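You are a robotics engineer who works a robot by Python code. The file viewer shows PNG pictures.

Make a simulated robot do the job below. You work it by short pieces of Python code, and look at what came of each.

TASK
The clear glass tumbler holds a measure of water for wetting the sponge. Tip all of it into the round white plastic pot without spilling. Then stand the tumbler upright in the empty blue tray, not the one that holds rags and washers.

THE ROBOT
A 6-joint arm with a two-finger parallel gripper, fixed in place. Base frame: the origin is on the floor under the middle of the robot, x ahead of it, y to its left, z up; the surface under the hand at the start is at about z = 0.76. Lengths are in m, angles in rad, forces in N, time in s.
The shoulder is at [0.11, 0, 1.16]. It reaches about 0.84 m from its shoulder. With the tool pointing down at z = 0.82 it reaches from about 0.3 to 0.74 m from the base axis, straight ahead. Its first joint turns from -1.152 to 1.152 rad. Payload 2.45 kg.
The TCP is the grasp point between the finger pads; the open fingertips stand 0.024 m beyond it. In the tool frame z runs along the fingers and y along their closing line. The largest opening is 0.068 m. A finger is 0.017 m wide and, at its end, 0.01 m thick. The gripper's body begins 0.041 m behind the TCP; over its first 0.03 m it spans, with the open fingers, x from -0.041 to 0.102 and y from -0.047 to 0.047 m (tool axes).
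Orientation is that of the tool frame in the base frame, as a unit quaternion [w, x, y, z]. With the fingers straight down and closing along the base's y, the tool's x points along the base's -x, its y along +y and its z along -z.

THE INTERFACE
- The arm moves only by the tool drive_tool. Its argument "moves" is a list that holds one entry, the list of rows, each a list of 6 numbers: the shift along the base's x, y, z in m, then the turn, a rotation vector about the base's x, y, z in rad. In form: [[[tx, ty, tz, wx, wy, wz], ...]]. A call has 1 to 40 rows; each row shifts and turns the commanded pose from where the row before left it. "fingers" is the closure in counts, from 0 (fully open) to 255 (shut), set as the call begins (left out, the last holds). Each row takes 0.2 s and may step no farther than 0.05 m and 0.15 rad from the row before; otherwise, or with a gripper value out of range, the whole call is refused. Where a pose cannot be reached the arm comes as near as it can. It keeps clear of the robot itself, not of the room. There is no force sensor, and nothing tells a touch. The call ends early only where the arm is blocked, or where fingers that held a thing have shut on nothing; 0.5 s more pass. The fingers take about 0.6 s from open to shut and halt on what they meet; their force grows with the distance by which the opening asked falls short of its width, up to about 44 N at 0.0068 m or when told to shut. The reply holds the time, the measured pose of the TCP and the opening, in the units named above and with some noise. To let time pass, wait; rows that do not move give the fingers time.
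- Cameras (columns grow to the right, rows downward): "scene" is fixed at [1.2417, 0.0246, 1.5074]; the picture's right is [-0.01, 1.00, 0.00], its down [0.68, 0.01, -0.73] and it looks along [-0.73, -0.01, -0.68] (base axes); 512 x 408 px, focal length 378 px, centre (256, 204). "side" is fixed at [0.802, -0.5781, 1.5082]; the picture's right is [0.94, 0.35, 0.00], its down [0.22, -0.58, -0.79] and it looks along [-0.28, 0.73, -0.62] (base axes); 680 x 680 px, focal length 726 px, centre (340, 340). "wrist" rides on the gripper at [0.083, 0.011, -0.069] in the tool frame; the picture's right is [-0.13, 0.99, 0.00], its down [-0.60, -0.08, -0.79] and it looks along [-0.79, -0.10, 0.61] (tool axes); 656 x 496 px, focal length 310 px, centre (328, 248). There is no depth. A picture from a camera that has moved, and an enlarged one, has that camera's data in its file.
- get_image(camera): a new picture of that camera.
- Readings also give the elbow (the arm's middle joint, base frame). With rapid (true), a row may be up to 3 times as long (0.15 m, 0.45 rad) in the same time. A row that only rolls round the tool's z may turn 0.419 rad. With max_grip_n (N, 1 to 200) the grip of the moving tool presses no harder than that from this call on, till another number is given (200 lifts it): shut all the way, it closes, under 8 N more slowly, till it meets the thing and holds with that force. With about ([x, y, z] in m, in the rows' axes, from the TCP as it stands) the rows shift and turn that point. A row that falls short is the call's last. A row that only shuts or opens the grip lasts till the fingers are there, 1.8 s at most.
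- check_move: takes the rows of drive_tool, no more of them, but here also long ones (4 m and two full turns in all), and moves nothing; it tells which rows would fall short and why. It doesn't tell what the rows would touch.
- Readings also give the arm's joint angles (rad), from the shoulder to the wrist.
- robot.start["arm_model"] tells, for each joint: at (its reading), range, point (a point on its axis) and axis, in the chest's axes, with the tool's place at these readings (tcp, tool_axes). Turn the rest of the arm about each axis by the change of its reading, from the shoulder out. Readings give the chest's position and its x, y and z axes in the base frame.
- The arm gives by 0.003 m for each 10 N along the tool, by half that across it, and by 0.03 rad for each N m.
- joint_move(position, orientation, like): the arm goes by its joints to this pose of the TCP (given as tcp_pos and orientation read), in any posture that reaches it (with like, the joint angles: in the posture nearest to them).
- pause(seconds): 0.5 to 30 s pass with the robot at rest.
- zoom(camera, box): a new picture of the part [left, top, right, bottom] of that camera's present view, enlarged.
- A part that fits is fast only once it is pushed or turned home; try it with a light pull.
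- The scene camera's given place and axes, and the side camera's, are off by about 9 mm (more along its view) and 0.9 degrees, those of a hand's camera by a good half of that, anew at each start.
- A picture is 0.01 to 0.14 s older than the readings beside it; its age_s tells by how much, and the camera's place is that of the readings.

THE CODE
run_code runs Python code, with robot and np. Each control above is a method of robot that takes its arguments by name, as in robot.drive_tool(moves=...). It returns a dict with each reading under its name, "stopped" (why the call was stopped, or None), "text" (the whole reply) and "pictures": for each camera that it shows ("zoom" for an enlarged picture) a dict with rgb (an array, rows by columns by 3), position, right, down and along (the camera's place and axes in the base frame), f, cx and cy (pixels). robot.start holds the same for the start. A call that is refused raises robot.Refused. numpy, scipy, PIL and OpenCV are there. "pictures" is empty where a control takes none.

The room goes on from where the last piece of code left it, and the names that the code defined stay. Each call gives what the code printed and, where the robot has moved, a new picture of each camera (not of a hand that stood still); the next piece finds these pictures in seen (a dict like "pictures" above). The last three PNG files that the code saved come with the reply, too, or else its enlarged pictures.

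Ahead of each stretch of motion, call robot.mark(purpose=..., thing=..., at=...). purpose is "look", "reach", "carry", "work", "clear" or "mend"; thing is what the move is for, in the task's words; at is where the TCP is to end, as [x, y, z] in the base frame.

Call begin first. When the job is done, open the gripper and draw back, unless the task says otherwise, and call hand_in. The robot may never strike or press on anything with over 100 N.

Request:
begin()

```text
The code runs in /workdir/runs/start0.
t: 0.0
tcp_pos: [0.4339, -0.035, 1.0955]
orientation: [0.0, 0.0, 1.0, 0.0]
width: 0.0679
joint angles: [0.106, 0.059, 0.0, 2.222, 0.0, 0.859, -0.106]
elbow: [0.1556, -0.0048, 1.4741]
chest position: [0.11, 0.0002, 1.16]
chest axes: [[1.0, 0.0, 0.0], [0.0, 1.0, 0.0], [0.0, 0.0, 1.0]]
at 0 s; pictures: scene, wrist, side
```

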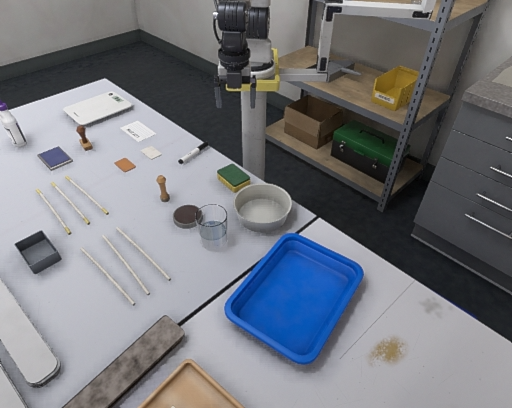

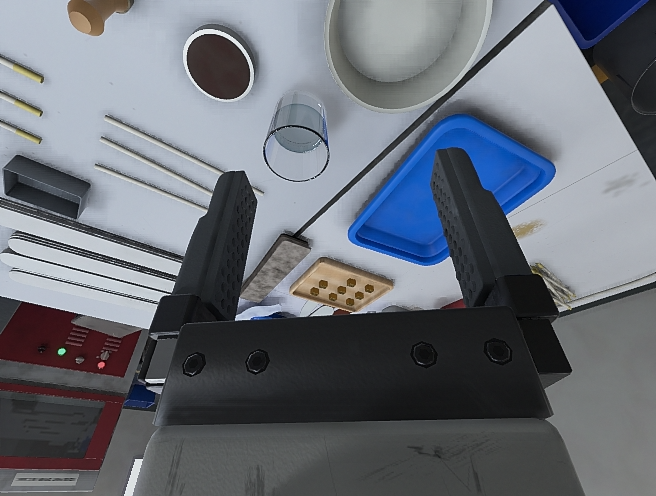

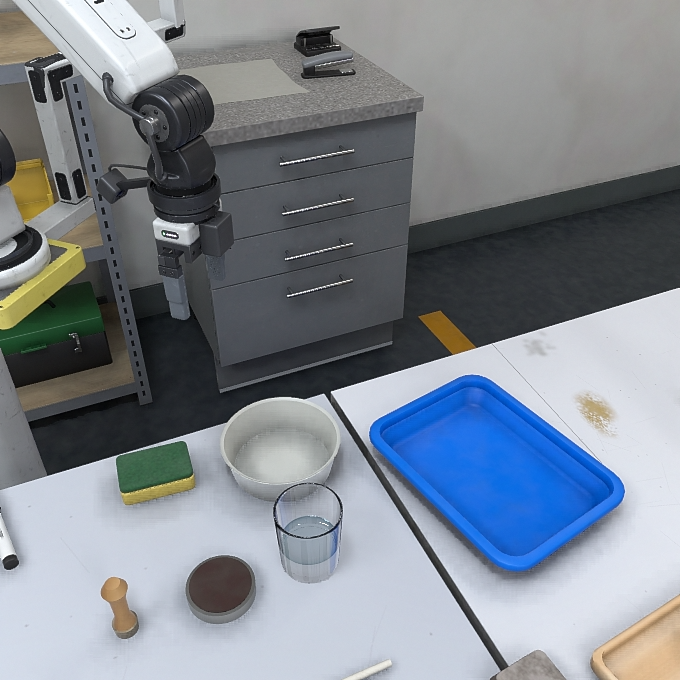

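```python
print(robot.start.keys())
print(robot.start['arm_model'])
for k,v in robot.start['pictures'].items():
    print(k,{a:b for a,b in v.items() if a!='rgb'})
z1=robot.zoom(camera='side',box=[200,380,380,600])
z2=robot.zoom(camera='scene',box=[170,160,300,260])
z3=robot.zoom(camera='wrist',box=[230,0,500,200])
for z in (z1,z2,z3): print({a:(b if a!='rgb' else b.shape) for a,b in z['pictures']['zoom'].items()})
```

```text
dict_keys(['stopped', 'text', 't', 'tcp_pos', 'orientation', 'width', 'joint angles', 'elbow', 'chest position', 'chest axes', 'pictures', 'arm_model'])
{'at': [0.10716, 0.05986, 0.0, 2.22233, -0.00017, 0.8594, -0.10716], 'range': [[-1.11701, 1.11701], [-0.31416, 2.70526], [0.0, 0.0], [0.03491, 2.56563], [-2.86234, 2.86234], [-2.00713, 2.00713], [-3.00197, 3.00197]], 'point': [[0.0, 0.0, -0.118], [0.0, 0.0, 0.0], [0.0057, -0.0006, 0.0949], [0.0473, -0.0051, 0.3145], [0.1486, -0.016, 0.2645], [0.3244, -0.0349, 0.1121], [0.3243, -0.0349, 0.0461]], 'axis': [[0.0, 0.0, -1.0], [0.107, 0.9943, 0.0], [0.0, 0.0, 0.0], [0.107, 0.9943, 0.0], [0.7531, -0.081, -0.653], [0.1069, 0.9943, -0.0001], [-0.0001, -0.0001, -1.0]], 'slides': [False, False, False, False, False, False, False], 'tcp': [0.3243, -0.0349, -0.0649], 'tool_axes': [[-1.0, -0.0001, 0.0001], [-0.0001, 1.0, -0.0001], [-0.0001, -0.0001, -1.0]]}
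scene {'position': array([1.2417, 0.0246, 1.5074]), 'right': array([-0.0092,  1.    ,  0.    ]), 'down': array([ 0.6841,  0.0063, -0.7294]), 'along': array([-0.7294, -0.0067, -0.6841]), 'f': 377.9, 'cx': 256.0, 'cy': 204.0, 'age_s': 0.06}
wrist {'position': array([ 0.3512, -0.0254,  1.1643]), 'right': array([ 1.283e-01,  9.917e-01, -5.000e-04]), 'down': array([ 0.6046, -0.0778,  0.7927]), 'along': array([ 0.7862, -0.102 , -0.6096]), 'f': 309.9, 'cx': 328.0, 'cy': 248.0, 'age_s': 0.016}
side {'position': array([ 0.802 , -0.5781,  1.5082]), 'right': array([0.9351, 0.3544, 0.    ]), 'down': array([ 0.2194, -0.5789, -0.7853]), 'along': array([-0.2783,  0.7343, -0.6191]), 'f': 725.5, 'cx': 340.0, 'cy': 340.0, 'age_s': 0.078}
{'position': array([ 0.802 , -0.5781,  1.5082]), 'right': array([0.9351, 0.3544, 0.    ]), 'down': array([ 0.2194, -0.5789, -0.7853]), 'along': array([-0.2783,  0.7343, -0.6191]), 'f': 2242.3, 'cx': 494.5, 'cy': -123.6, 'age_s': 0.078, 'rgb': (680, 680, 3)}
{'position': array([1.2417, 0.0246, 1.5074]), 'right': array([-0.0092,  1.    ,  0.    ]), 'down': array([ 0.6841,  0.0063, -0.7294]), 'along': array([-0.7294, -0.0067, -0.6841]), 'f': 1488.4, 'cx': 338.7, 'cy': 180.4, 'age_s': 0.06, 'rgb': (408, 512, 3)}
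{'position': array([ 0.3512, -0.0254,  1.1643]), 'right': array([ 1.283e-01,  9.917e-01, -5.000e-04]), 'down': array([ 0.6046, -0.0778,  0.7927]), 'along': array([ 0.7862, -0.102 , -0.6096]), 'f': 753.0, 'cx': 238.1, 'cy': 602.5, 'age_s': 0.016, 'rgb': (496, 656, 3)}
at 0 s; pictures: 002_zoom.png, 003_zoom.png, 004_zoom.png
```

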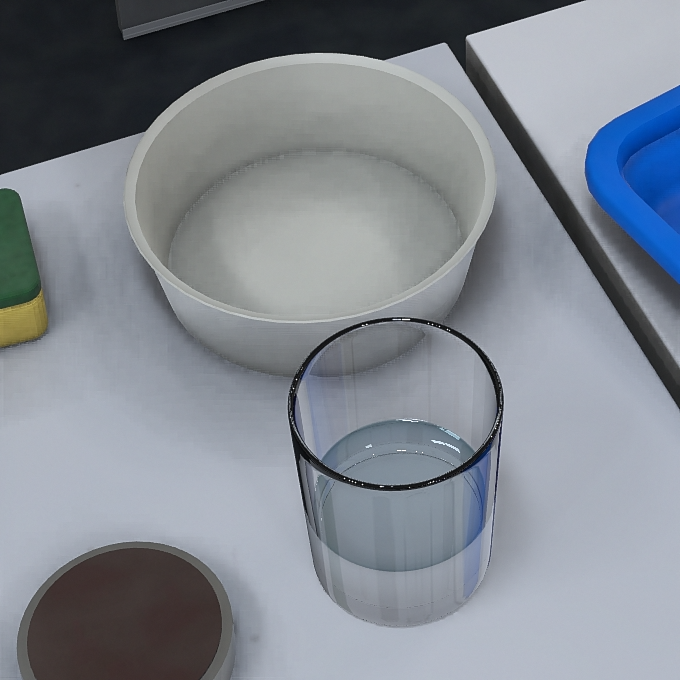

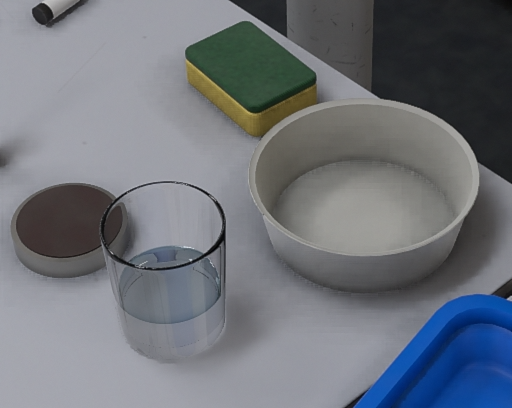

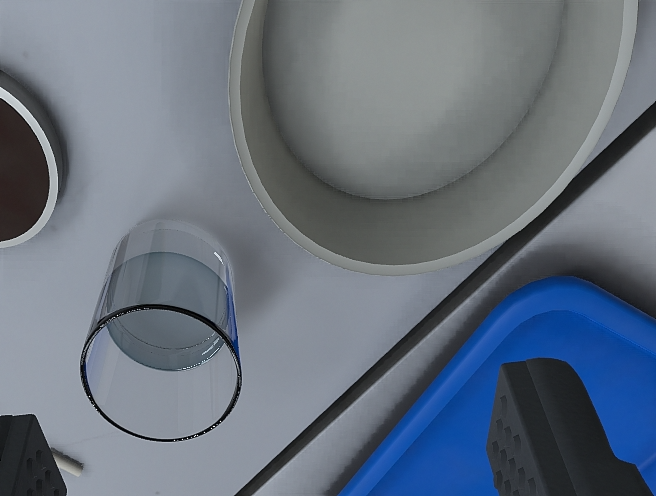

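```python
Z1=z1['pictures']['zoom'];Z2=z2['pictures']['zoom'];Z3=z3['pictures']['zoom']
A=robot.zoom(camera='side',box=[250,475,364,589])['pictures']['zoom']
B=robot.zoom(camera='scene',box=[170,190,255,258])['pictures']['zoom']
C=robot.zoom(camera='wrist',box=[230,85,362,185])['pictures']['zoom']
def ray(c,u,v):
    d=c['along']+c['right']*(u-c['cx'])/c['f']+c['down']*(v-c['cy'])/c['f']
    return np.array(c['position']),d/np.linalg.norm(d)
def proj(c,P):
    d=np.asarray(P)-c['position']; z=d@c['along']
    return np.stack([c['cx']+c['f']*(d@c['right'])/z,c['cy']+c['f']*(d@c['down'])/z],-1)
def onz(c,u,v,z):
    p,d=ray(c,u,v); return p+d*(z-p[2])/d[2]
def tri(obs):
    M=np.zeros((3,3));b=np.zeros(3)
    for c,u,v in obs:
        p,d=ray(c,u,v);Q=np.eye(3)-np.outer(d,d);M+=Q;b+=Q@p
    X=np.linalg.solve(M,b)
    return X,[np.linalg.norm(np.cross(X-ray(c,u,v)[0],ray(c,u,v)[1])) for c,u,v in obs]
print(tri([(Z1,396,403.5),(Z2,163,225),(Z3,161,373)]))
print(tri([(Z1,396,403.5),(Z2,163,225)]))
print(tri([(Z1,310,187),(Z2,364,178)]))
```

```text
(array([ 0.57651974, -0.09337505,  0.84068951]), [np.float64(0.002903640228566125), np.float64(0.002403237472670798), np.float64(0.0013121673124482194)])
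(array([ 0.57827333, -0.09357666,  0.84280492]), [np.float64(0.0023672430037732415), np.float64(0.0023672430037730745)])
(array([0.48294249, 0.03461617, 0.7963587 ]), [np.float64(0.0015164929494239038), np.float64(0.0015164929494237461)])
at 0 s; pictures: 005_zoom.png, 006_zoom.png, 007_zoom.png
```

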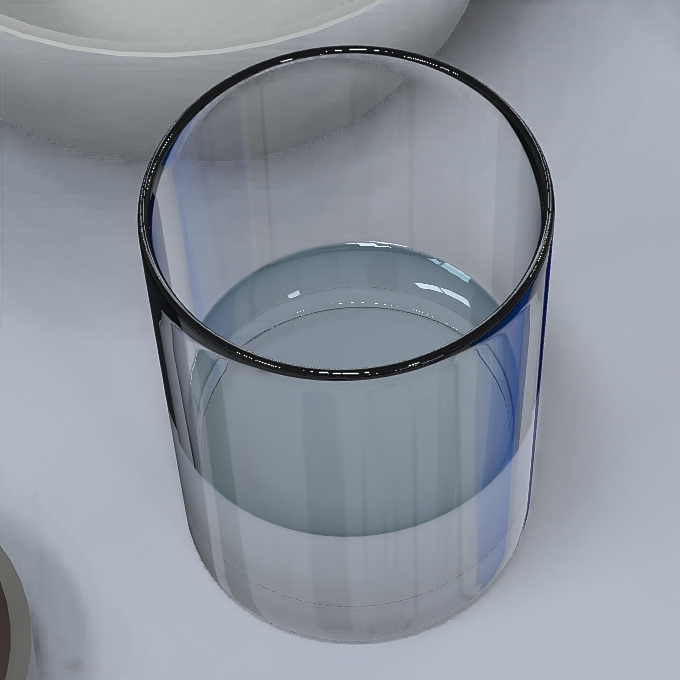

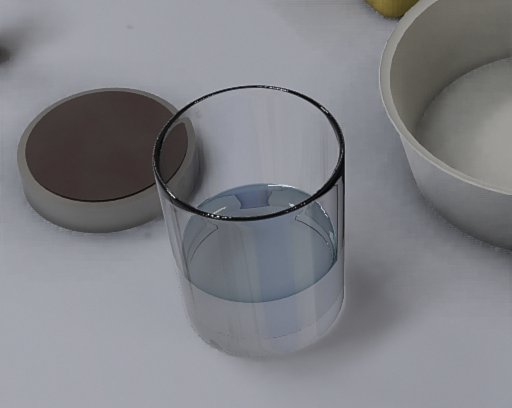

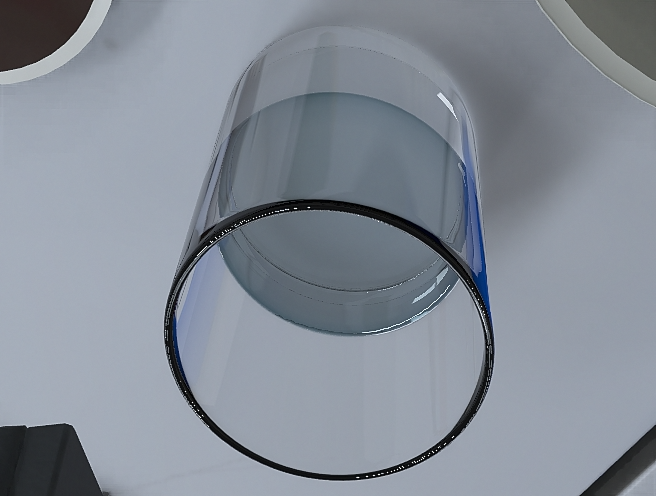

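```python
from scipy.optimize import least_squares
from PIL import Image, ImageDraw
import cv2
def circ(cx,cy,z,r,n=360):
    t=np.linspace(0,2*np.pi,n,endpoint=False)
    return np.stack([cx+r*np.cos(t),cy+r*np.sin(t),np.full(n,z)],1)
def fitc(c,pts,z):
    P=np.array([onz(c,u,v,z) for u,v in pts])
    r=least_squares(lambda q:np.hypot(P[:,0]-q[0],P[:,1]-q[1])-q[2],[P[:,0].mean(),P[:,1].mean(),0.04])
    return r.x.round(4),np.abs(r.fun).max().round(4)
rimA=[(138,215),(554,205),(350,45),(342,381),(200,97),(500,96),(205,342)]
rimB=[(152,157),(346,150),(254,85),(243,221)]
rimC=[(164,325),(494,350),(315,199),(340,481)]
for z in (0.83,0.84,0.85):
    print(z,fitc(A,rimA,z),fitc(B,rimB,z),fitc(C,rimC,z))
baseA=[(192,548),(220,592),(280,630),(360,645),(440,630),(500,586),(524,540)]
baseB=[(195,330),(220,350),(260,359),(310,347),(340,318)]
baseC=[(245,75),(280,40),(335,25),(400,38),(450,75),(470,115)]
for z in (0.73,0.74,0.75,0.76):
    print(z,fitc(A,baseA,z),fitc(B,baseB,z),fitc(C,baseC,z))
watA=[(370,241),(355,536),(178,440),(535,420),(230,505),(480,490),(250,272),(470,275)]
watB=[(262,183),(255,302),(188,278),(338,255),(205,203),(315,197)]
watC=[(335,93),(350,336),(220,150),(465,160),(232,270),(450,292)]
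for z in (0.77,0.78,0.79):
    print(z,fitc(A,watA,z),fitc(B,watB,z),fitc(C,watC,z))
potA=[(124,200),(496,185),(320,53),(305,322),(160,277),(463,255),(180,100)]
potB=[(249,180),(479,175),(365,99),(360,257)]
potC=[(229,80),(390,275),(280,227),(520,232),(610,115),(638,10)]
for z in (0.79,0.80,0.81):
    print(z,fitc(Z1,potA,z),fitc(Z2,potB,z),fitc(Z3,potC,z))
```

```text
0.83 (array([ 0.5754, -0.0854,  0.0407]), np.float64(0.0002)) (array([ 0.5619, -0.095 ,  0.0409]), np.float64(0.0001)) (array([ 0.5861, -0.0966,  0.0424]), np.float64(0.0002))
0.84 (array([ 0.5787, -0.0926,  0.0401]), np.float64(0.0002)) (array([ 0.5719, -0.0932,  0.0402]), np.float64(0.0001)) (array([ 0.5791, -0.0945,  0.0411]), np.float64(0.0002))
0.85 (array([ 0.5821, -0.0999,  0.0395]), np.float64(0.0002)) (array([ 0.582 , -0.0915,  0.0396]), np.float64(0.0001)) (array([ 0.572 , -0.0923,  0.0399]), np.float64(0.0002))
0.73 (array([ 0.5736, -0.0804,  0.037 ]), np.float64(0.0005)) (array([ 0.5561, -0.0956,  0.0362]), np.float64(0.0002)) (array([ 0.5874, -0.0966,  0.037 ]), np.float64(0.0003))
0.74 (array([ 0.5765, -0.0868,  0.0365]), np.float64(0.0005)) (array([ 0.5649, -0.0941,  0.0357]), np.float64(0.0002)) (array([ 0.5819, -0.0949,  0.0361]), np.float64(0.0003))
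0.75 (array([ 0.5795, -0.0932,  0.0361]), np.float64(0.0005)) (array([ 0.5737, -0.0925,  0.0353]), np.float64(0.0002)) (array([ 0.5765, -0.0933,  0.0353]), np.float64(0.0003))
0.76 (array([ 0.5824, -0.0996,  0.0356]), np.float64(0.0005)) (array([ 0.5825, -0.091 ,  0.0348]), np.float64(0.0002)) (array([ 0.5711, -0.0917,  0.0344]), np.float64(0.0003))
0.77 (array([ 0.5744, -0.0832,  0.0367]), np.float64(0.0013)) (array([ 0.5585, -0.0957,  0.0359]), np.float64(0.0005)) (array([ 0.5858, -0.0962,  0.0376]), np.float64(0.001))
0.78 (array([ 0.5774, -0.0899,  0.0362]), np.float64(0.0013)) (array([ 0.5677, -0.0941,  0.0354]), np.float64(0.0005)) (array([ 0.5799, -0.0944,  0.0367]), np.float64(0.0009))
0.79 (array([ 0.5805, -0.0966,  0.0357]), np.float64(0.0013)) (array([ 0.577 , -0.0924,  0.0349]), np.float64(0.0005)) (array([ 0.5739, -0.0926,  0.0357]), np.float64(0.0009))
0.79 (array([0.4798, 0.0428, 0.0816]), np.float64(0.0008)) (array([0.4695, 0.0354, 0.0817]), np.float64(0.0003)) (array([0.4832, 0.039 , 0.0847]), np.float64(0.0009))
0.8 (array([0.4842, 0.0341, 0.0805]), np.float64(0.0008)) (array([0.4803, 0.0352, 0.0805]), np.float64(0.0003)) (array([0.4797, 0.0373, 0.0825]), np.float64(0.0008))
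0.81 (array([0.4887, 0.0255, 0.0793]), np.float64(0.0008)) (array([0.4911, 0.0351, 0.0794]), np.float64(0.0003)) (array([0.4762, 0.0356, 0.0802]), np.float64(0.0008))
at 0 s; pictures: none, as the robot has not moved
```

```python
G1=robot.zoom(camera='side',box=[50,60,320,330])['pictures']['zoom']
G2=robot.zoom(camera='scene',box=[165,0,315,120])['pictures']['zoom']
T1=robot.zoom(camera='side',box=[320,310,650,640])['pictures']['zoom']
```

```text
at 0 s; pictures: 008_zoom.png, 009_zoom.png, 010_zoom.png
```

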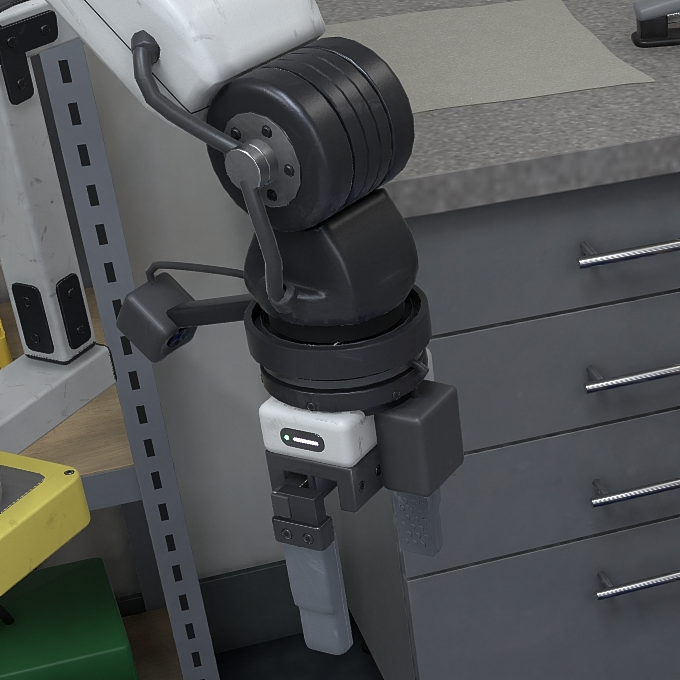

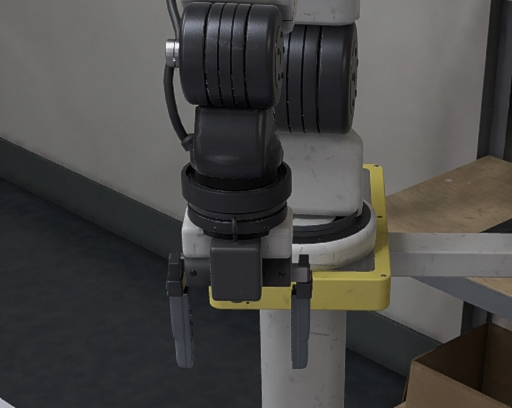

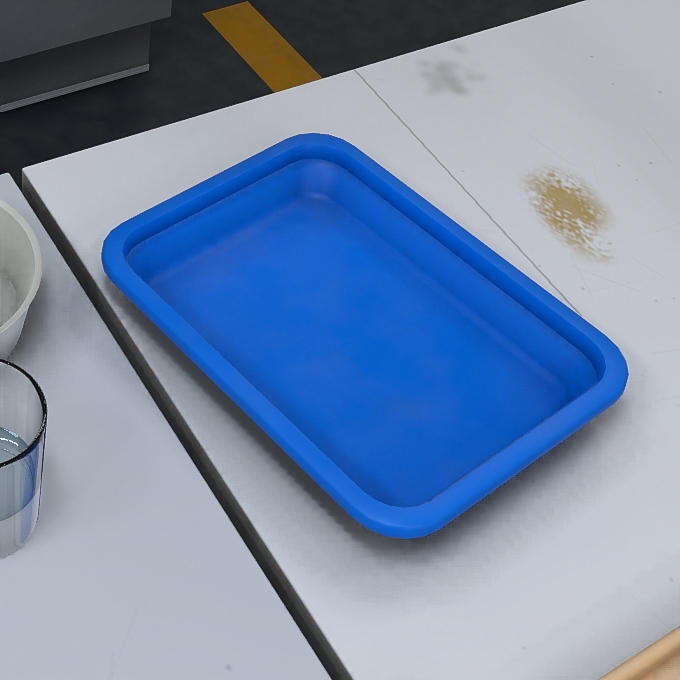

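```python
T2=robot.zoom(camera='scene',box=[195,210,395,370])['pictures']['zoom']
T3=robot.zoom(camera='wrist',box=[320,90,584,290])['pictures']['zoom']
T4=robot.zoom(camera='wrist',box=[220,220,410,340])['pictures']['zoom']
```

```text
at 0 s; pictures: 011_zoom.png, 012_zoom.png, 013_zoom.png
```

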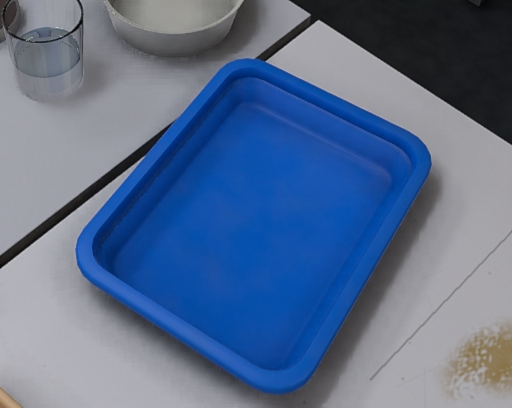

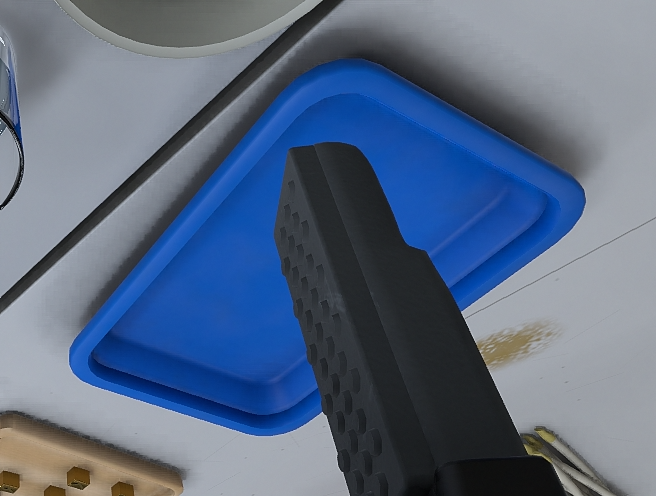

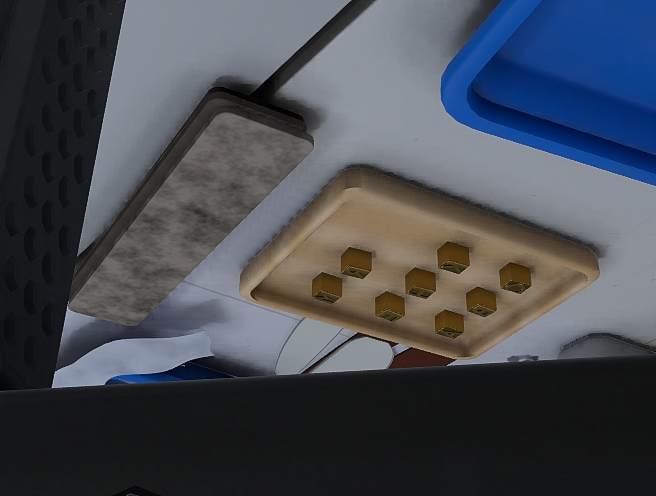

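```python
F1=robot.zoom(camera='side',box=[135,220,249,334])['pictures']['zoom']
F2=robot.zoom(camera='scene',box=[195,55,280,123])['pictures']['zoom']
F3=robot.zoom(camera='wrist',box=[190,110,510,350])['pictures']['zoom']
print(tri([(T1,22,168),(T2,318,20)]))
print(tri([(T1,8,173),(T2,311,15)]))
tcp=np.array([0.4341,-0.0349,1.0953])
for c in (F1,F2,F3):
    print([proj(c,tcp+[dx,dy,-0.024]).round(0).tolist() for dy in (-0.034,0.034) for dx in (-0.0085,0.0085)])
```

```text
(array([0.49305833, 0.19498669, 0.75192291]), [np.float64(0.001256275691365878), np.float64(0.0012562756913657891)])
(array([0.48424871, 0.18821829, 0.75031181]), [np.float64(0.0016770244685015898), np.float64(0.0016770244685014413)])
[[232.0, 518.0], [318.0, 538.0], [425.0, 317.0], [506.0, 335.0]]
[[149.0, 283.0], [145.0, 305.0], [321.0, 284.0], [320.0, 306.0]]
[[105.0, 150.0], [133.0, 213.0], [474.0, 112.0], [465.0, 182.0]]
at 0 s; pictures: 014_zoom.png, 015_zoom.png, 016_zoom.png
```

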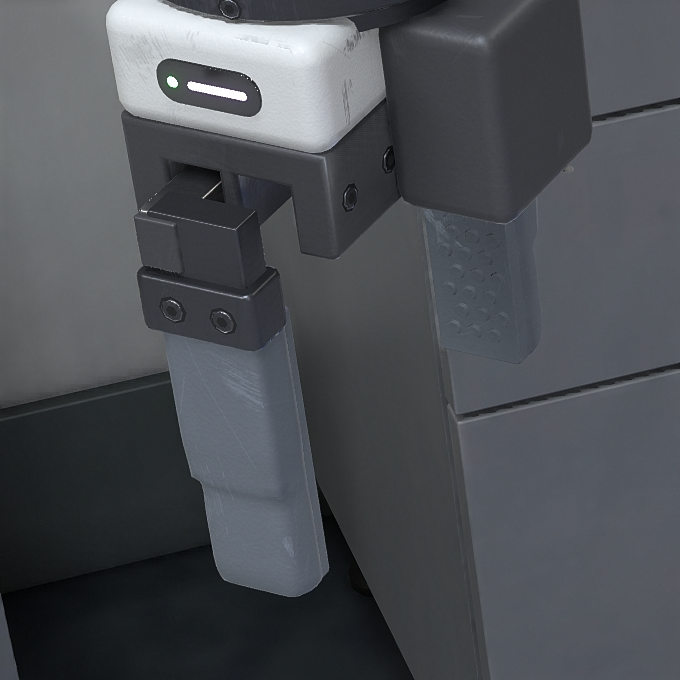

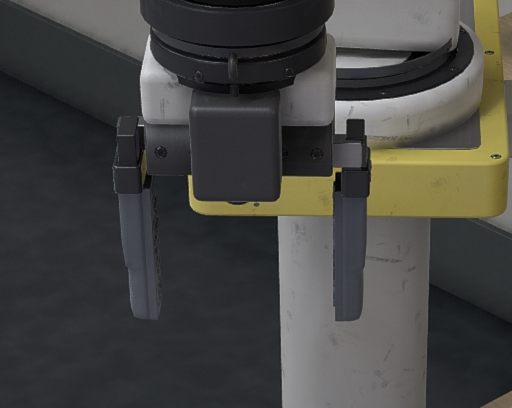

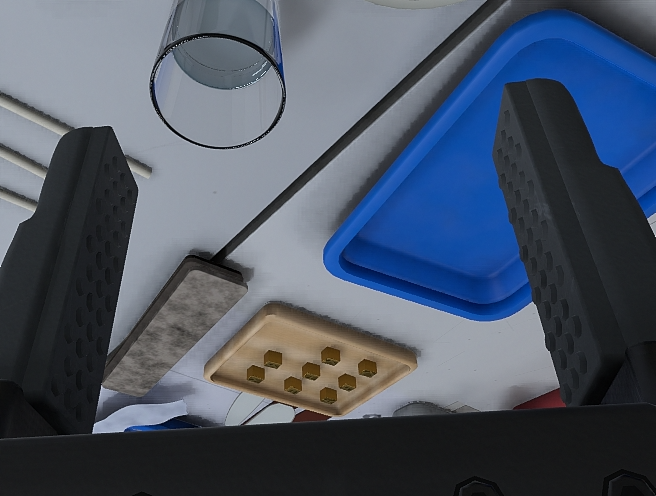

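```python
H1=robot.zoom(camera='scene',box=[10,165,210,325])['pictures']['zoom']
H2=robot.zoom(camera='wrist',box=[0,0,300,227])['pictures']['zoom']
H3=robot.zoom(camera='side',box=[80,340,420,680])['pictures']['zoom']
```

```text
at 0 s; pictures: 017_zoom.png, 018_zoom.png, 019_zoom.png
```

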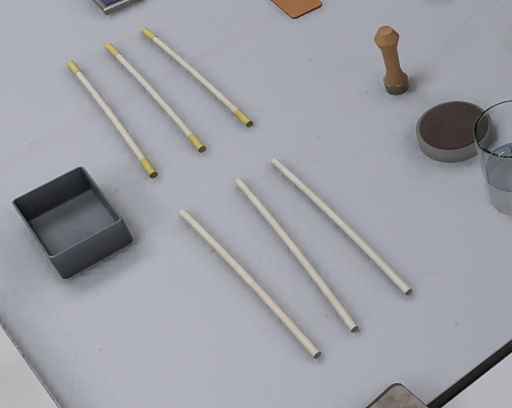

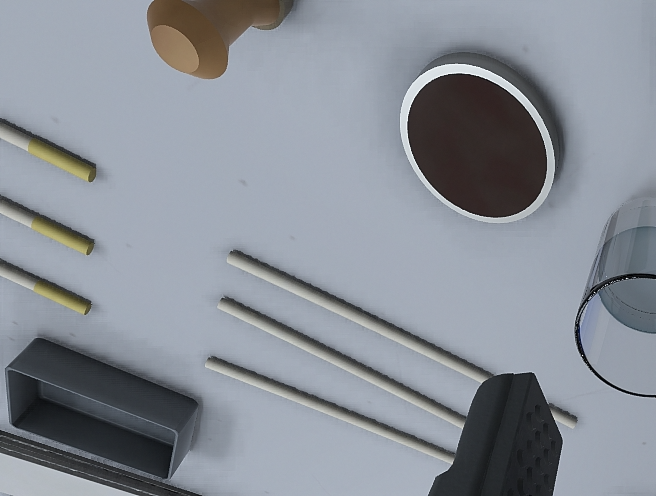

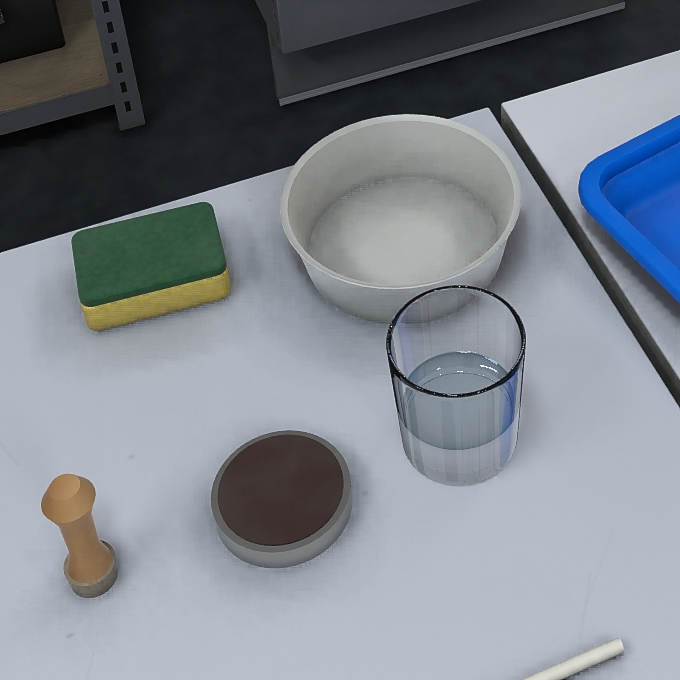

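```python
from scipy.spatial.transform import Rotation as Rot
names=['side','scene','wrist']
def corr(c,q):
    # q: shift (cam axes) and turn (cam axes)
    M=np.stack([c['right'],c['down'],c['along']],1)
    U,_,Vt=np.linalg.svd(M);M=U@Vt
    M2=M@Rot.from_rotvec(q[3:]).as_matrix()
    d=dict(c);d['position']=c['position']+M@q[:3];d['right'],d['down'],d['along']=M2.T
    return d
def tip(sx,sy): return tcp+[sx*0.0085,sy*0.034,-0.024]
known=[(0,F1,(329,572),tip(1,-1)),(0,F1,(440,347),tip(-1,1)),(0,F1,(520,364),tip(1,1)),
 (1,F2,(158,320),tip(1,-1)),(1,F2,(335,321),tip(1,1)),(1,F2,(162,298),tip(-1,-1)),
 (2,F3,(111,126),tip(-1,-1)),(2,F3,(138,190),tip(1,-1)),(2,F3,(503,84),tip(-1,1)),(2,F3,(493,155),tip(1,1))]
feats={
 'c2':[(0,T1,(22,168)),(1,T2,(318,20))],
 'c1':[(0,T1,(8,173)),(1,T2,(311,15))],
 'stick':[(0,H3,(621,645)),(1,H1,(409,292)),(2,H2,(576,423))],
 's1':[(1,H1,(274,160)),(2,H2,(229,258))],
 's2':[(1,H1,(238,180)),(2,H2,(220,303))],
 's3':[(1,H1,(182,212)),(2,H2,(207,362))],
 'y1':[(1,H1,(250,123)),(2,H2,(92,174))],
 'y2':[(1,H1,(202,149)),(2,H2,(91,247))],
 'y3':[(1,H1,(154,175)),(2,H2,(88,308))],
 'stamp':[(0,H3,(65,487)),(1,H1,(385,30)),(2,H2,(175,49))],
 'speck':[(0,H3,(131,456)),(1,H1,(431,64))],
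 'speck2':[(0,H3,(70,636)),(2,H2,(243,182))],
 'scr':[(0,T1,(355,70)),(1,robot.start['pictures']['scene'],(414,279))],
}
circs={'rim':([(0,A,rimA),(1,B,rimB),(2,C,rimC)],[.577,-.093,.843,.04],0.0003),
 'base':([(0,A,baseA),(1,B,baseB),(2,C,baseC)],[.577,-.093,.75,.0355],0.0007),
 'pot':([(0,Z1,potA),(1,Z2,potB),(2,Z3,potC)],[.481,.036,.80,.081],0.0007),
 'wat':([(0,A,watA),(1,B,watB),(2,C,watC)],[.577,-.093,.784,.036],0.002)}
X0=[tri([(c,*uv) for _,c,uv in o])[0] for o in feats.values()]
x0=np.concatenate([np.zeros(18),np.ravel(X0),np.ravel([v[1] for v in circs.values()])])
def perr(c,P,uv):
    z=(P-c['position'])@c['along']
    return (proj(c,P)-uv)*z/c['f']
def res(x):
    Q=x[:18].reshape(3,6);r=[]
    for i in range(3):
        s=0.6 if i==2 else 1
        r+=list(Q[i]/(s*np.array([.005,.005,.009,.009,.009,.009])))
    for i,c,uv,P in known: r+=list(perr(corr(c,Q[i]),P,uv)/(0.0003 if i==2 else 0.0006))
    k=18
    for n,o in feats.items():
        P=x[k:k+3];k+=3
        for i,c,uv in o: r+=list(perr(corr(c,Q[i]),P,uv)/(0.003 if n=='scr' else 0.001))
    for n,(o,_,s) in circs.items():
        q=x[k:k+4];k+=4
        for i,c,pts in o:
            cc=corr(c,Q[i])
            P=np.array([onz(cc,u,v,q[2]) for u,v in pts])
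            r+=list((np.hypot(P[:,0]-q[0],P[:,1]-q[1])-q[3])/s)
    return np.array(r)
sol=least_squares(res,x0,x_scale=0.01)
x=sol.x;Q=x[:18].reshape(3,6);print(Q.round(4),2*sol.cost,len(sol.fun)-len(x))
sd=np.sqrt(np.diag(np.linalg.inv(sol.jac.T@sol.jac)))
k=18
for n in feats: print(n,x[k:k+3].round(4),sd[k:k+3].round(4));k+=3
for n in circs: print(n,x[k:k+4].round(4),sd[k:k+4].round(4));k+=4
print(sol.fun[:38].round(1))
```

```text
[[ 0.0014  0.0002  0.0328  0.0095 -0.0124 -0.0037]
 [-0.0055 -0.0038  0.032   0.012  -0.0007 -0.0037]
 [-0.0026  0.0025  0.006  -0.0091 -0.0029  0.003 ]] 781.4838160108065 91
c2 [0.4871 0.1826 0.7742] [0.0019 0.0019 0.0026]
c1 [0.4788 0.176  0.7728] [0.0019 0.0019 0.0026]
stick [ 0.6986 -0.1818  0.779 ] [0.0017 0.0015 0.0021]
s1 [ 0.5386 -0.3487  0.7805] [0.0016 0.002  0.0023]
s2 [ 0.5663 -0.3767  0.7799] [0.0017 0.0021 0.0023]
s3 [ 0.6077 -0.4187  0.7792] [0.0018 0.0024 0.0024]
y1 [ 0.4844 -0.3895  0.7797] [0.0016 0.0022 0.0024]
y2 [ 0.5225 -0.4279  0.7784] [0.0017 0.0024 0.0024]
y3 [ 0.5589 -0.4644  0.7785] [0.0018 0.0026 0.0025]
stamp [ 0.423  -0.245   0.8569] [0.0011 0.0013 0.0016]
speck [ 0.4296 -0.1995  0.8202] [0.0017 0.0013 0.0022]
speck2 [ 0.4757 -0.2881  0.8244] [0.0013 0.0016 0.0019]
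scr [0.6852 0.3785 0.7753] [0.0037 0.005  0.0054]
rim [ 0.5727 -0.0937  0.8621  0.0383] [0.001  0.0008 0.0012 0.0002]
base [ 0.5726 -0.0933  0.7756  0.0336] [0.0012 0.001  0.0019 0.0005]
pot [0.4809 0.0288 0.8225 0.0771] [0.0009 0.0009 0.0015 0.0004]
wat [ 0.572  -0.0934  0.8093  0.0339] [0.0013 0.0012 0.0017 0.0005]
[ 0.3  0.   3.6  1.1 -1.4 -0.4 -1.1 -0.8  3.6  1.3 -0.1 -0.4 -0.9  0.8
  1.1 -1.7 -0.5  0.6 -1.  -1.3  0.1 -2.6  1.4 -2.  -1.   0.8  1.4  1.
 -1.3  0.9 -0.1 -1.4  1.6  1.  -0.5 -2.1 -2.3  1.3]
at 0 s; pictures: none, as the robot has not moved
```

```python
for n in ('speck','speck2'): feats.pop(n)
X0=[tri([(c,*uv) for _,c,uv in o])[0] for o in feats.values()]
x0=np.concatenate([np.zeros(18),np.ravel(X0),np.ravel([v[1] for v in circs.values()])])
sol=least_squares(res,x0,x_scale=0.01)
x=sol.x;Q=x[:18].reshape(3,6);print(Q.round(4),2*sol.cost,len(sol.fun)-len(x))
sd=np.sqrt(np.diag(np.linalg.inv(sol.jac.T@sol.jac)))
k=18
for n in feats: print(n,x[k:k+3].round(4),sd[k:k+3].round(4));k+=3
for n in circs: print(n,x[k:k+4].round(4),sd[k:k+4].round(4));k+=4
print(sol.fun.round(1))
```

```text
[[-0.0014 -0.0039  0.0077  0.0022 -0.0033  0.0024]
 [-0.0039 -0.0053  0.0064  0.0025 -0.0008 -0.0051]
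 [-0.0027  0.0032  0.0066 -0.0021 -0.0016 -0.0007]] 52.28616504099084 89
c2 [0.4907 0.1888 0.7641] [0.0019 0.002  0.0026]
c1 [0.4821 0.1821 0.7626] [0.0019 0.0019 0.0026]
stick [ 0.7054 -0.1867  0.7667] [0.0018 0.0016 0.0022]
s1 [ 0.5427 -0.3578  0.7697] [0.0016 0.0021 0.0024]
s2 [ 0.5712 -0.3866  0.7691] [0.0017 0.0022 0.0024]
s3 [ 0.6138 -0.4298  0.7682] [0.0019 0.0024 0.0025]
y1 [ 0.4872 -0.3999  0.769 ] [0.0016 0.0023 0.0025]
y2 [ 0.5264 -0.4393  0.7676] [0.0017 0.0025 0.0025]
y3 [ 0.564  -0.4769  0.7677] [0.0019 0.0027 0.0026]
stamp [ 0.4229 -0.2511  0.8498] [0.0012 0.0013 0.0016]
scr [0.6963 0.3894 0.7665] [0.0037 0.005  0.0055]
rim [ 0.5758 -0.0955  0.8541  0.0393] [0.001  0.0009 0.0013 0.0002]
base [ 0.5762 -0.0955  0.7644  0.0347] [0.0012 0.0011 0.002  0.0005]
pot [0.4822 0.0305 0.8129 0.0792] [0.001  0.0009 0.0015 0.0004]
wat [ 0.5754 -0.0953  0.7992  0.0349] [0.0013 0.0012 0.0018 0.0005]
[-0.3 -0.8  0.9  0.2 -0.4  0.3 -0.8 -1.1  0.7  0.3 -0.1 -0.6 -0.9  1.1
  1.2 -0.4 -0.3 -0.1  0.6 -0.2 -0.6 -0.2  0.2  0.1  0.5 -0.4 -0.1 -0.
  0.2 -0.2 -0.3 -1.7  1.2  1.2  0.2 -1.7 -1.7  2.1  0.   0.1  0.  -0.1
 -0.1 -0.3 -0.1  0.3 -0.2 -0.   0.5  0.3 -0.4  0.3  0.   0.  -0.   0.
  0.4  0.3 -0.4  0.2  0.2  0.1 -0.2  0.1  0.1  0.  -0.1  0.   0.4  0.4
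 -0.4  0.3 -0.  -0.   0.  -0.  -0.3  0.4  0.2 -0.4  0.3  0.2 -0.2 -0.5
 -0.2  0.5 -1.2 -0.4  0.4  0.1 -0.  -0.2  0.1  0.4  0.7  0.6  0.4 -0.7
 -1.3  0.8  0.4  1.2  0.8 -0.3 -0.3  0.8  0.8 -0.3 -0.9 -0.9 -0.2  0.6
  0.7 -0.7  0.1 -0.3 -0.4  0.1 -0.8  0.   0.1  0.9 -0.8  0.7 -1.  -0.7
  0.  -0.7  0.2  1.4  0.3 -0.6 -0.1  1.1 -0.7  0.1  0.1 -0.3  0.4  0.9
  0.3 -0.  -0.   0.   0.1 -0.5  0.1 -0.2 -0.3 -0.2 -0.5  0.1  0.3  0.4
 -0.3 -0.3]
at 0 s; pictures: none, as the robot has not moved
```

```python
def overlay(c,sets,name,scale=1):
    im=Image.fromarray(c['rgb']).convert('RGB')
    if scale!=1: im=im.resize((int(im.width*scale),int(im.height*scale)),Image.LANCZOS)
    d=ImageDraw.Draw(im)
    for P,col in sets:
        for u,v in proj(c,P)*scale: d.ellipse([u-.8,v-.8,u+.8,v+.8],fill=col)
    im.save(name)
gx,gy=0.5758,-0.0955
sets=[(circ(gx,gy,0.854,0.0393,60),'red'),(circ(gx,gy,0.82,0.0393-0.034*0.045,60),'yellow'),(circ(gx,gy,0.795,0.0393-0.059*0.045,60),'lime'),(circ(gx,gy,0.77,0.0393-0.084*0.045,60),'magenta')]
overlay(corr(A,Q[0]),sets,'oa.png',1.4);overlay(corr(C,Q[2]),sets,'oc.png',1.4)
# tray: rounded rectangle of the outer rim
t1=[(102,255),(130,218),(200,184),(280,143),(315,133),(350,143),(450,219),(560,300),(610,338),(628,375),(600,412),(520,467),(440,525),(400,539),(360,522),(260,430),(160,335),(110,280)]
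t2=[(76,250),(110,197),(170,127),(220,70),(248,58),(300,80),(400,127),(431,160),(400,222),(350,312),(310,378),(275,393),(200,355),(110,294)]
t3=[(69,358),(100,312),(200,190),(290,85),(350,59),(450,100),(560,170),(586,200),(550,246),(480,296),(270,436),(180,412),(100,388)]
def rr(P,q):
    c,s=np.cos(q[3]),np.sin(q[3]);d=P[:,:2]-q[:2]
    u=np.abs(d@[c,s])-q[4]+q[6];v=np.abs(d@[-s,c])-q[5]+q[6]
    return np.hypot(np.maximum(u,0),np.maximum(v,0))+np.minimum(np.maximum(u,v),0)-q[6]
def rt(q):
    return np.concatenate([rr(np.array([onz(corr(c,Q[i]),u,v,q[2]) for u,v in p]),q) for i,c,p in ((0,T1,t1),(1,T2,t2),(2,T3,t3))])
s=least_squares(rt,[.68,.13,.79,-.6,.16,.11,.03]);tray=s.x;print(tray.round(4),np.abs(s.fun).max())
```

```text
[ 0.7486  0.1061  0.798  -0.5891  0.1448  0.1106  0.0368] 0.0033433819382292645
at 0 s; pictures: oa.png, oc.png
```

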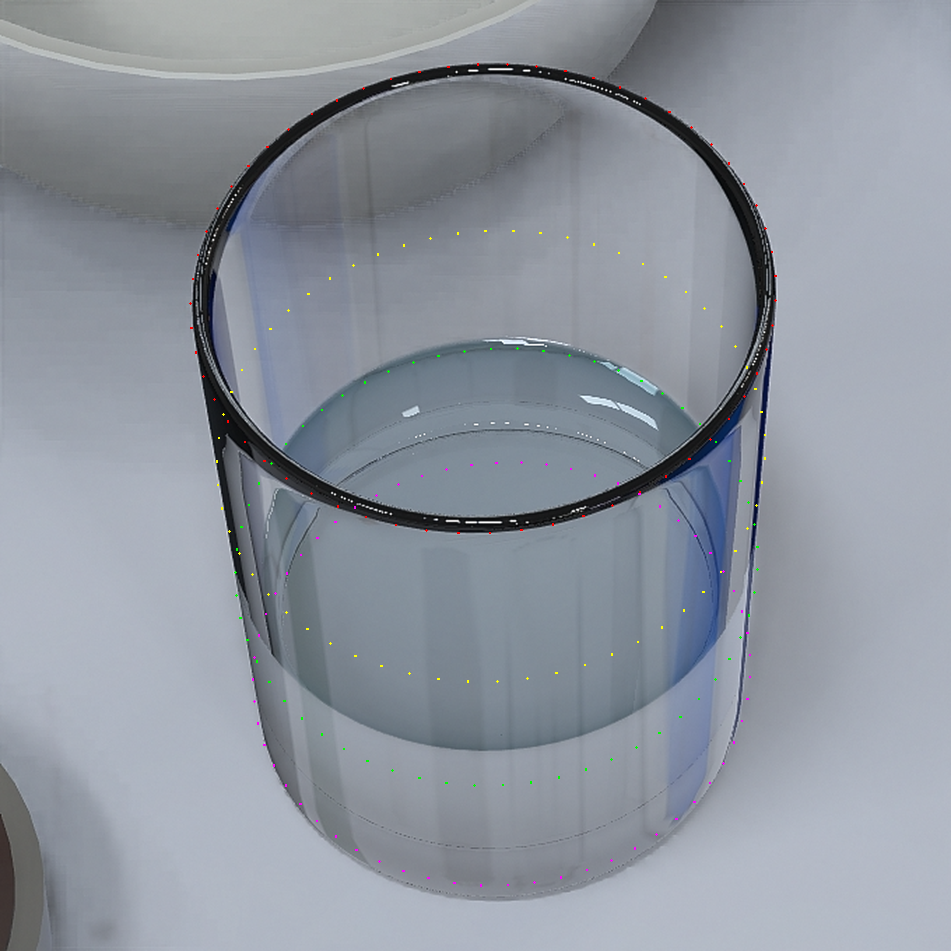

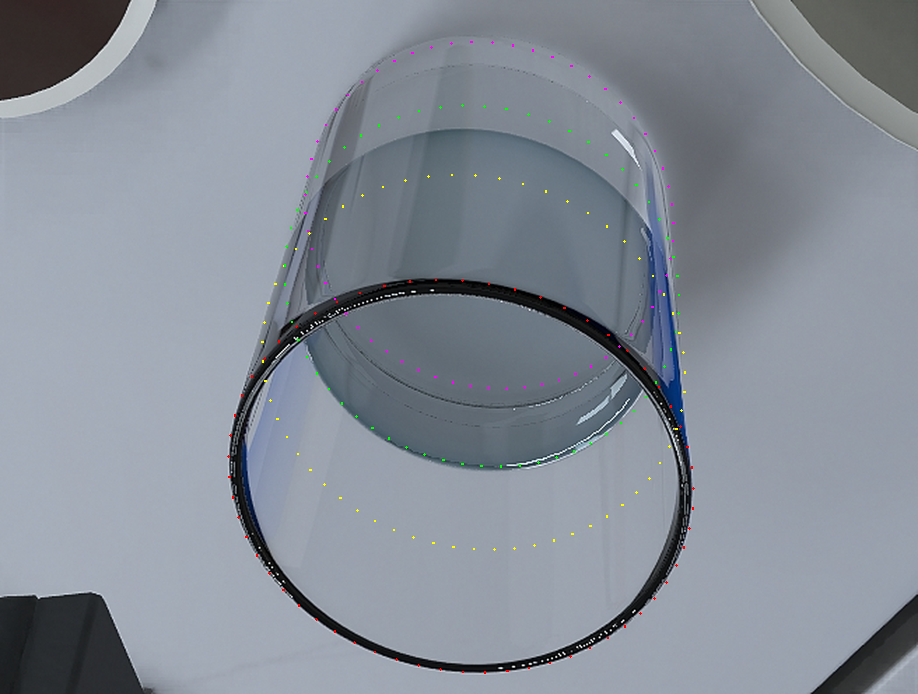

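```python
am=robot.start['arm_model'];chest=np.array([0.11,0,1.16])
q0=np.array(am['at']);rng=np.array(am['range']);pts=np.array(am['point']);axs=np.array(am['axis'])
R0=np.diag([-1.,1,-1])
def fk(q,full=False):
    R=np.eye(3);t=np.zeros(3);J=[]
    for i in range(7):
        J.append(R@pts[i]+t+chest)
        if i==2: continue
        Ri=Rot.from_rotvec(axs[i]/np.linalg.norm(axs[i])*(q[i]-q0[i])).as_matrix()
        t=t+R@(pts[i]-Ri@pts[i]);R=R@Ri
    p=R@np.array(am['tcp'])+t+chest
    return (p,R@R0,np.array(J)) if full else (p,R@R0)
idx=[0,1,3,4,5,6]
def ik(p,R,qs):
    def f(v):
        q=np.zeros(7);q[idx]=v;a,b=fk(q)
        return np.r_[a-p,0.2*Rot.from_matrix(b@R.T).as_rotvec()]
    s=least_squares(f,qs[idx]);q=np.zeros(7);q[idx]=s.x
    return q,np.linalg.norm(s.fun)
TAP=0.05;RR=0.039;HH=0.090;DEP=0.014
# tumbler frame: origin at rim centre, z up its axis, y toward pouring lip
g_p=np.array([0,-(RR-0.0015-DEP*TAP),-DEP]);g_R=Rot.from_rotvec([TAP,0,0]).as_matrix()@R0
print(g_R[:,2])
def Rg(psi,th): return (Rot.from_euler('z',psi,degrees=True)*Rot.from_euler('x',-th,degrees=True)).as_matrix()
def tool_from_rim(c,psi,th):
    R=Rg(psi,th);return np.asarray(c)+R@g_p,R@g_R
def tool_from_lip(l,psi,th):
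    R=Rg(psi,th);return tool_from_rim(np.asarray(l)-R@[0,RR,0],psi,th)
pot=np.array([0.4822,0.0305,0.813])
for psi in (0,15,30,45,60):
    m=np.array([-np.sin(np.radians(psi)),np.cos(np.radians(psi)),0])
    q,e=ik(*tool_from_rim([gx,gy,.854],psi,0),q0);print('psi',psi,q.round(2))
    for th,z in ((20,.92),(40,.89),(55,.865),(75,.845),(90,.84),(100,.84),(108,.84)):
        l=pot-0.03*m;l[2]=z
        q,e=ik(*tool_from_lip(l,psi,th),q);print('  ',th,q.round(2),round(e,4),fk(q,True)[2][5].round(3))
```

```text
[ 0.          0.04997917 -0.99875026]
psi 0 [ 0.29  1.03  0.    1.57  0.09  0.55 -0.37]
   20 [ 0.06  0.61  0.    2.1  -0.66  0.5   0.54] 0.0 [ 0.482 -0.023  1.102]
   40 [-0.11  0.71  0.    2.08 -1.06  0.76  1.05] 0.0 [0.482 0.04  1.069]
   55 [-0.23  0.85  0.    2.   -1.15  1.    1.23] 0.0 [0.482 0.085 1.028]
   75 [-0.35  1.04  0.    1.86 -1.16  1.35  1.34] 0.0 [0.482 0.136 0.969]
   90 [-0.41  1.18  0.    1.74 -1.16  1.61  1.37] 0.0 [0.482 0.163 0.925]
   100 [-0.44  1.28  0.    1.65 -1.16  1.78  1.38] 0.0 [0.482 0.175 0.895]
   108 [-0.45  1.35  0.    1.58 -1.18  1.92  1.37] 0.0 [0.482 0.181 0.87 ]
psi 15 [ 0.28  1.05  0.    1.52  0.08  0.59 -0.61]
   20 [ 0.06  0.63  0.    2.05 -0.7   0.45  0.31] 0.0 [ 0.496 -0.021  1.102]
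   40 [-0.11  0.71  0.    2.09 -1.27  0.67  1.  ] 0.0 [0.48  0.04  1.069]
   55 [-0.23  0.83  0.    2.06 -1.41  0.93  1.25] 0.0 [0.468 0.083 1.028]
   75 [-0.37  1.02  0.    1.96 -1.42  1.28  1.4 ] 0.0 [0.455 0.132 0.969]
   90 [-0.44  1.16  0.    1.86 -1.39  1.54  1.45] 0.0 [0.448 0.159 0.925]
   100 [-0.47  1.25  0.    1.78 -1.38  1.72  1.46] 0.0 [0.445 0.171 0.895]
   108 [-0.49  1.33  0.    1.72 -1.37  1.86  1.47] 0.0 [0.443 0.176 0.87 ]
psi 30 [ 0.27  1.07  0.    1.48  0.06  0.63 -0.84]
   20 [ 0.04  0.66  0.    2.01 -0.69  0.4   0.07] 0.0 [ 0.509 -0.016  1.102]
   40 [-0.11  0.7   0.    2.09 -1.5   0.59  0.98] 0.0 [0.477 0.039 1.069]
   55 [-0.22  0.82  0.    2.1  -1.69  0.86  1.29] 0.0 [0.455 0.078 1.028]
   75 [-0.36  1.    0.    2.05 -1.7   1.25  1.47] 0.0 [0.43  0.122 0.969]
   90 [-0.44  1.14  0.    1.97 -1.65  1.52  1.54] 0.0 [0.416 0.145 0.925]
   100 [-0.48  1.23  0.    1.91 -1.61  1.7   1.57] 0.0 [0.41  0.156 0.895]
   108 [-0.5   1.31  0.    1.84 -1.59  1.84  1.58] 0.0 [0.407 0.161 0.87 ]
psi 45 [ 0.25  1.09  0.    1.44  0.04  0.65 -1.07]
   20 [ 0.02  0.68  0.    1.97 -0.64  0.35 -0.21] 0.0 [ 0.52  -0.008  1.102]
   40 [-0.1   0.7   0.    2.1  -1.77  0.5   1.  ] 0.0 [0.475 0.038 1.069]
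   55 [-0.2   0.8   0.    2.15 -2.01  0.82  1.35] 0.0 [0.443 0.069 1.028]
   75 [-0.34  0.98  0.    2.14 -2.01  1.25  1.55] 0.0 [0.408 0.105 0.969]
   90 [-0.42  1.13  0.    2.08 -1.94  1.54  1.63] 0.0 [0.388 0.124 0.925]
   100 [-0.46  1.23  0.    2.02 -1.88  1.73  1.67] 0.0 [0.38  0.133 0.895]
   108 [-0.48  1.31  0.    1.96 -1.84  1.87  1.7 ] 0.0 [0.375 0.137 0.87 ]
psi 60 [ 0.23  1.1   0.    1.42  0.02  0.67 -1.3 ]
   20 [-0.01  0.69  0.    1.93 -0.53  0.3  -0.54] 0.0 [0.529 0.004 1.102]
   40 [-0.1   0.7   0.    2.11 -2.09  0.42  1.08] 0.0 [0.474 0.035 1.069]
   55 [-0.18  0.79  0.    2.19 -2.34  0.79  1.42] 0.0 [0.435 0.058 1.028]
   75 [-0.29  0.98  0.    2.2  -2.34  1.29  1.6 ] 0.0 [0.391 0.083 0.969]
   90 [-0.36  1.13  0.    2.16 -2.26  1.62  1.69] 0.0 [0.367 0.097 0.925]
   100 [-0.4   1.24  0.    2.11 -2.19  1.82  1.74] 0.0 [0.357 0.103 0.895]
   108 [-0.41  1.32  0.    2.05 -2.14  1.97  1.77] 0.0 [0.351 0.106 0.87 ]
at 0 s; pictures: none, as the robot has not moved
```

```python
PSI=15
cur=[np.array([0.4341,-0.0349,1.0953]),R0.copy()]
def rows_of(poses,start=None):
    p,R=start or cur;rows=[]
    for p2,R2 in poses:
        rows.append([float(v) for v in np.r_[p2-p,Rot.from_matrix(R2@R.T).as_rotvec()]]);p,R=p2,R2
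    return rows
def meas(r):
    w,a,b,c=r['orientation'];return np.array(r['tcp_pos']),Rot.from_quat([a,b,c,w]).as_matrix()
def go(poses,**kw):
    r=robot.drive_tool(moves=[rows_of(poses)],**kw)
    cur[0],cur[1]=poses[-1][0].copy(),poses[-1][1].copy()
    p,R=meas(r)
    print('t',r['t'],'stopped',r['stopped'],'tcp',p,'err',(p-cur[0]).round(4),Rot.from_matrix(R@cur[1].T).as_rotvec().round(4),'w',r['width'],r['joint angles'])
    return r
def ss(t): t=np.clip(t,0,1);return t*t*(3-2*t)
def slerp(Ra,Rb,s): return Rot.from_rotvec(s*Rot.from_matrix(Rb@Ra.T).as_rotvec()).as_matrix()@Ra
def bez(P,s):
    P=[np.asarray(p,float) for p in P]
    while len(P)>1: P=[(1-s)*a+s*b for a,b in zip(P[:-1],P[1:])]
    return P[0]
pg,Rgr=tool_from_rim([gx,gy,.854],PSI,0)
pre=pg-0.06*Rgr[:,2]
N=10
poses=[(bez([cur[0],pre-0.07*Rgr[:,2],pre],ss(i/N)),slerp(cur[1],Rgr,ss(i/(N-1)))) for i in range(1,N+1)]
print(pg,pre,np.linalg.norm(np.array(rows_of(poses))[:,:3],axis=1).max())
print(robot.check_move(moves=[rows_of(poses)])['text'])
robot.mark(purpose='reach',thing='clear glass tumbler',at=pg.tolist())
r=go(poses,fingers=140)
```

```text
[ 0.58532454 -0.13104607  0.84      ] [ 0.58610067 -0.13394264  0.89992502] 0.04647853750167284
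every row is in reach
t 2.4 stopped None tcp [ 0.5876 -0.1338  0.8984] err [ 0.0015  0.0001 -0.0015] [-0.0032 -0.0031  0.005 ] w 0.0311 [0.286, 0.915, 0.0, 1.573, 0.063, 0.681, -0.602]
at 2 s; pictures: scene, wrist, side
```

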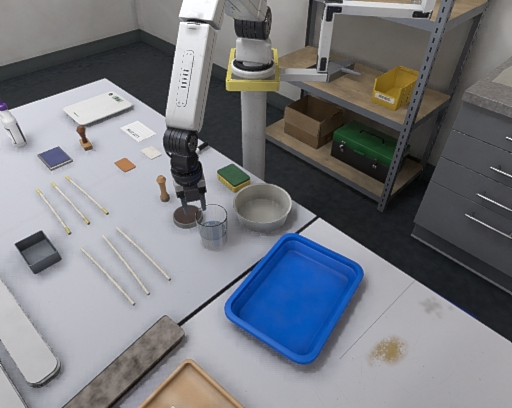

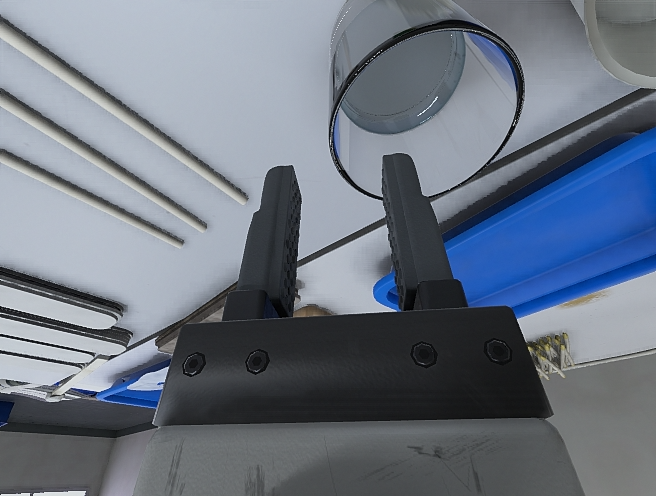

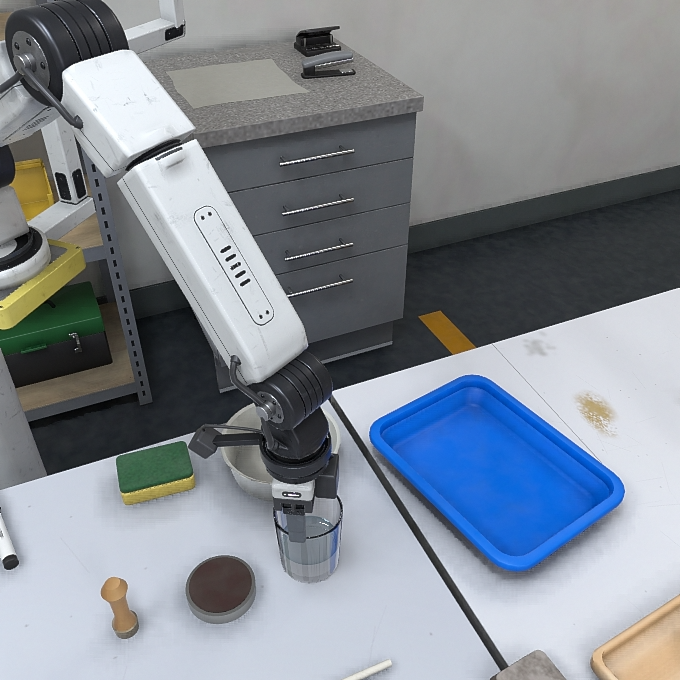

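```python
W=robot.zoom(camera='wrist',box=[250,0,560,234])['pictures']['zoom']
S1=robot.zoom(camera='side',box=[250,475,364,589])['pictures']['zoom']
S2=robot.zoom(camera='scene',box=[160,180,250,252])['pictures']['zoom']
pm,Rm=meas(r)
tips=np.array([pm+Rm@[sx*.0085,sy*r['width']/2,.024] for sx in(-1,1) for sy in (-1,1)])
sets=[(circ(gx,gy,0.854,0.0393,60),'red'),(tips,'lime')]
overlay(corr(W,Q[2]),sets,'ow.png');overlay(corr(S1,Q[0]),sets,'oa.png');overlay(corr(S2,Q[1]),sets,'ob.png')
print(proj(corr(S1,Q[0]),tips),proj(corr(S2,Q[1]),tips),proj(corr(W,Q[2]),tips))
W0=seen['wrist']
```

```text
[[356.9319526  386.898045  ]
 [378.84202675 239.27986567]
 [260.92653519 379.47771642]
 [285.66995085 232.33636129]] [[163.58364762 204.51873455]
 [237.06673466 189.19579442]
 [158.59071575 177.18943143]
 [231.13078283 162.21181404]] [[107.08989008 421.96180143]
 [270.35110151 405.93380308]
 [ 87.21074503 349.82412981]
 [269.80927427 329.70535388]]
at 2 s; pictures: ow.png, oa.png, ob.png
```

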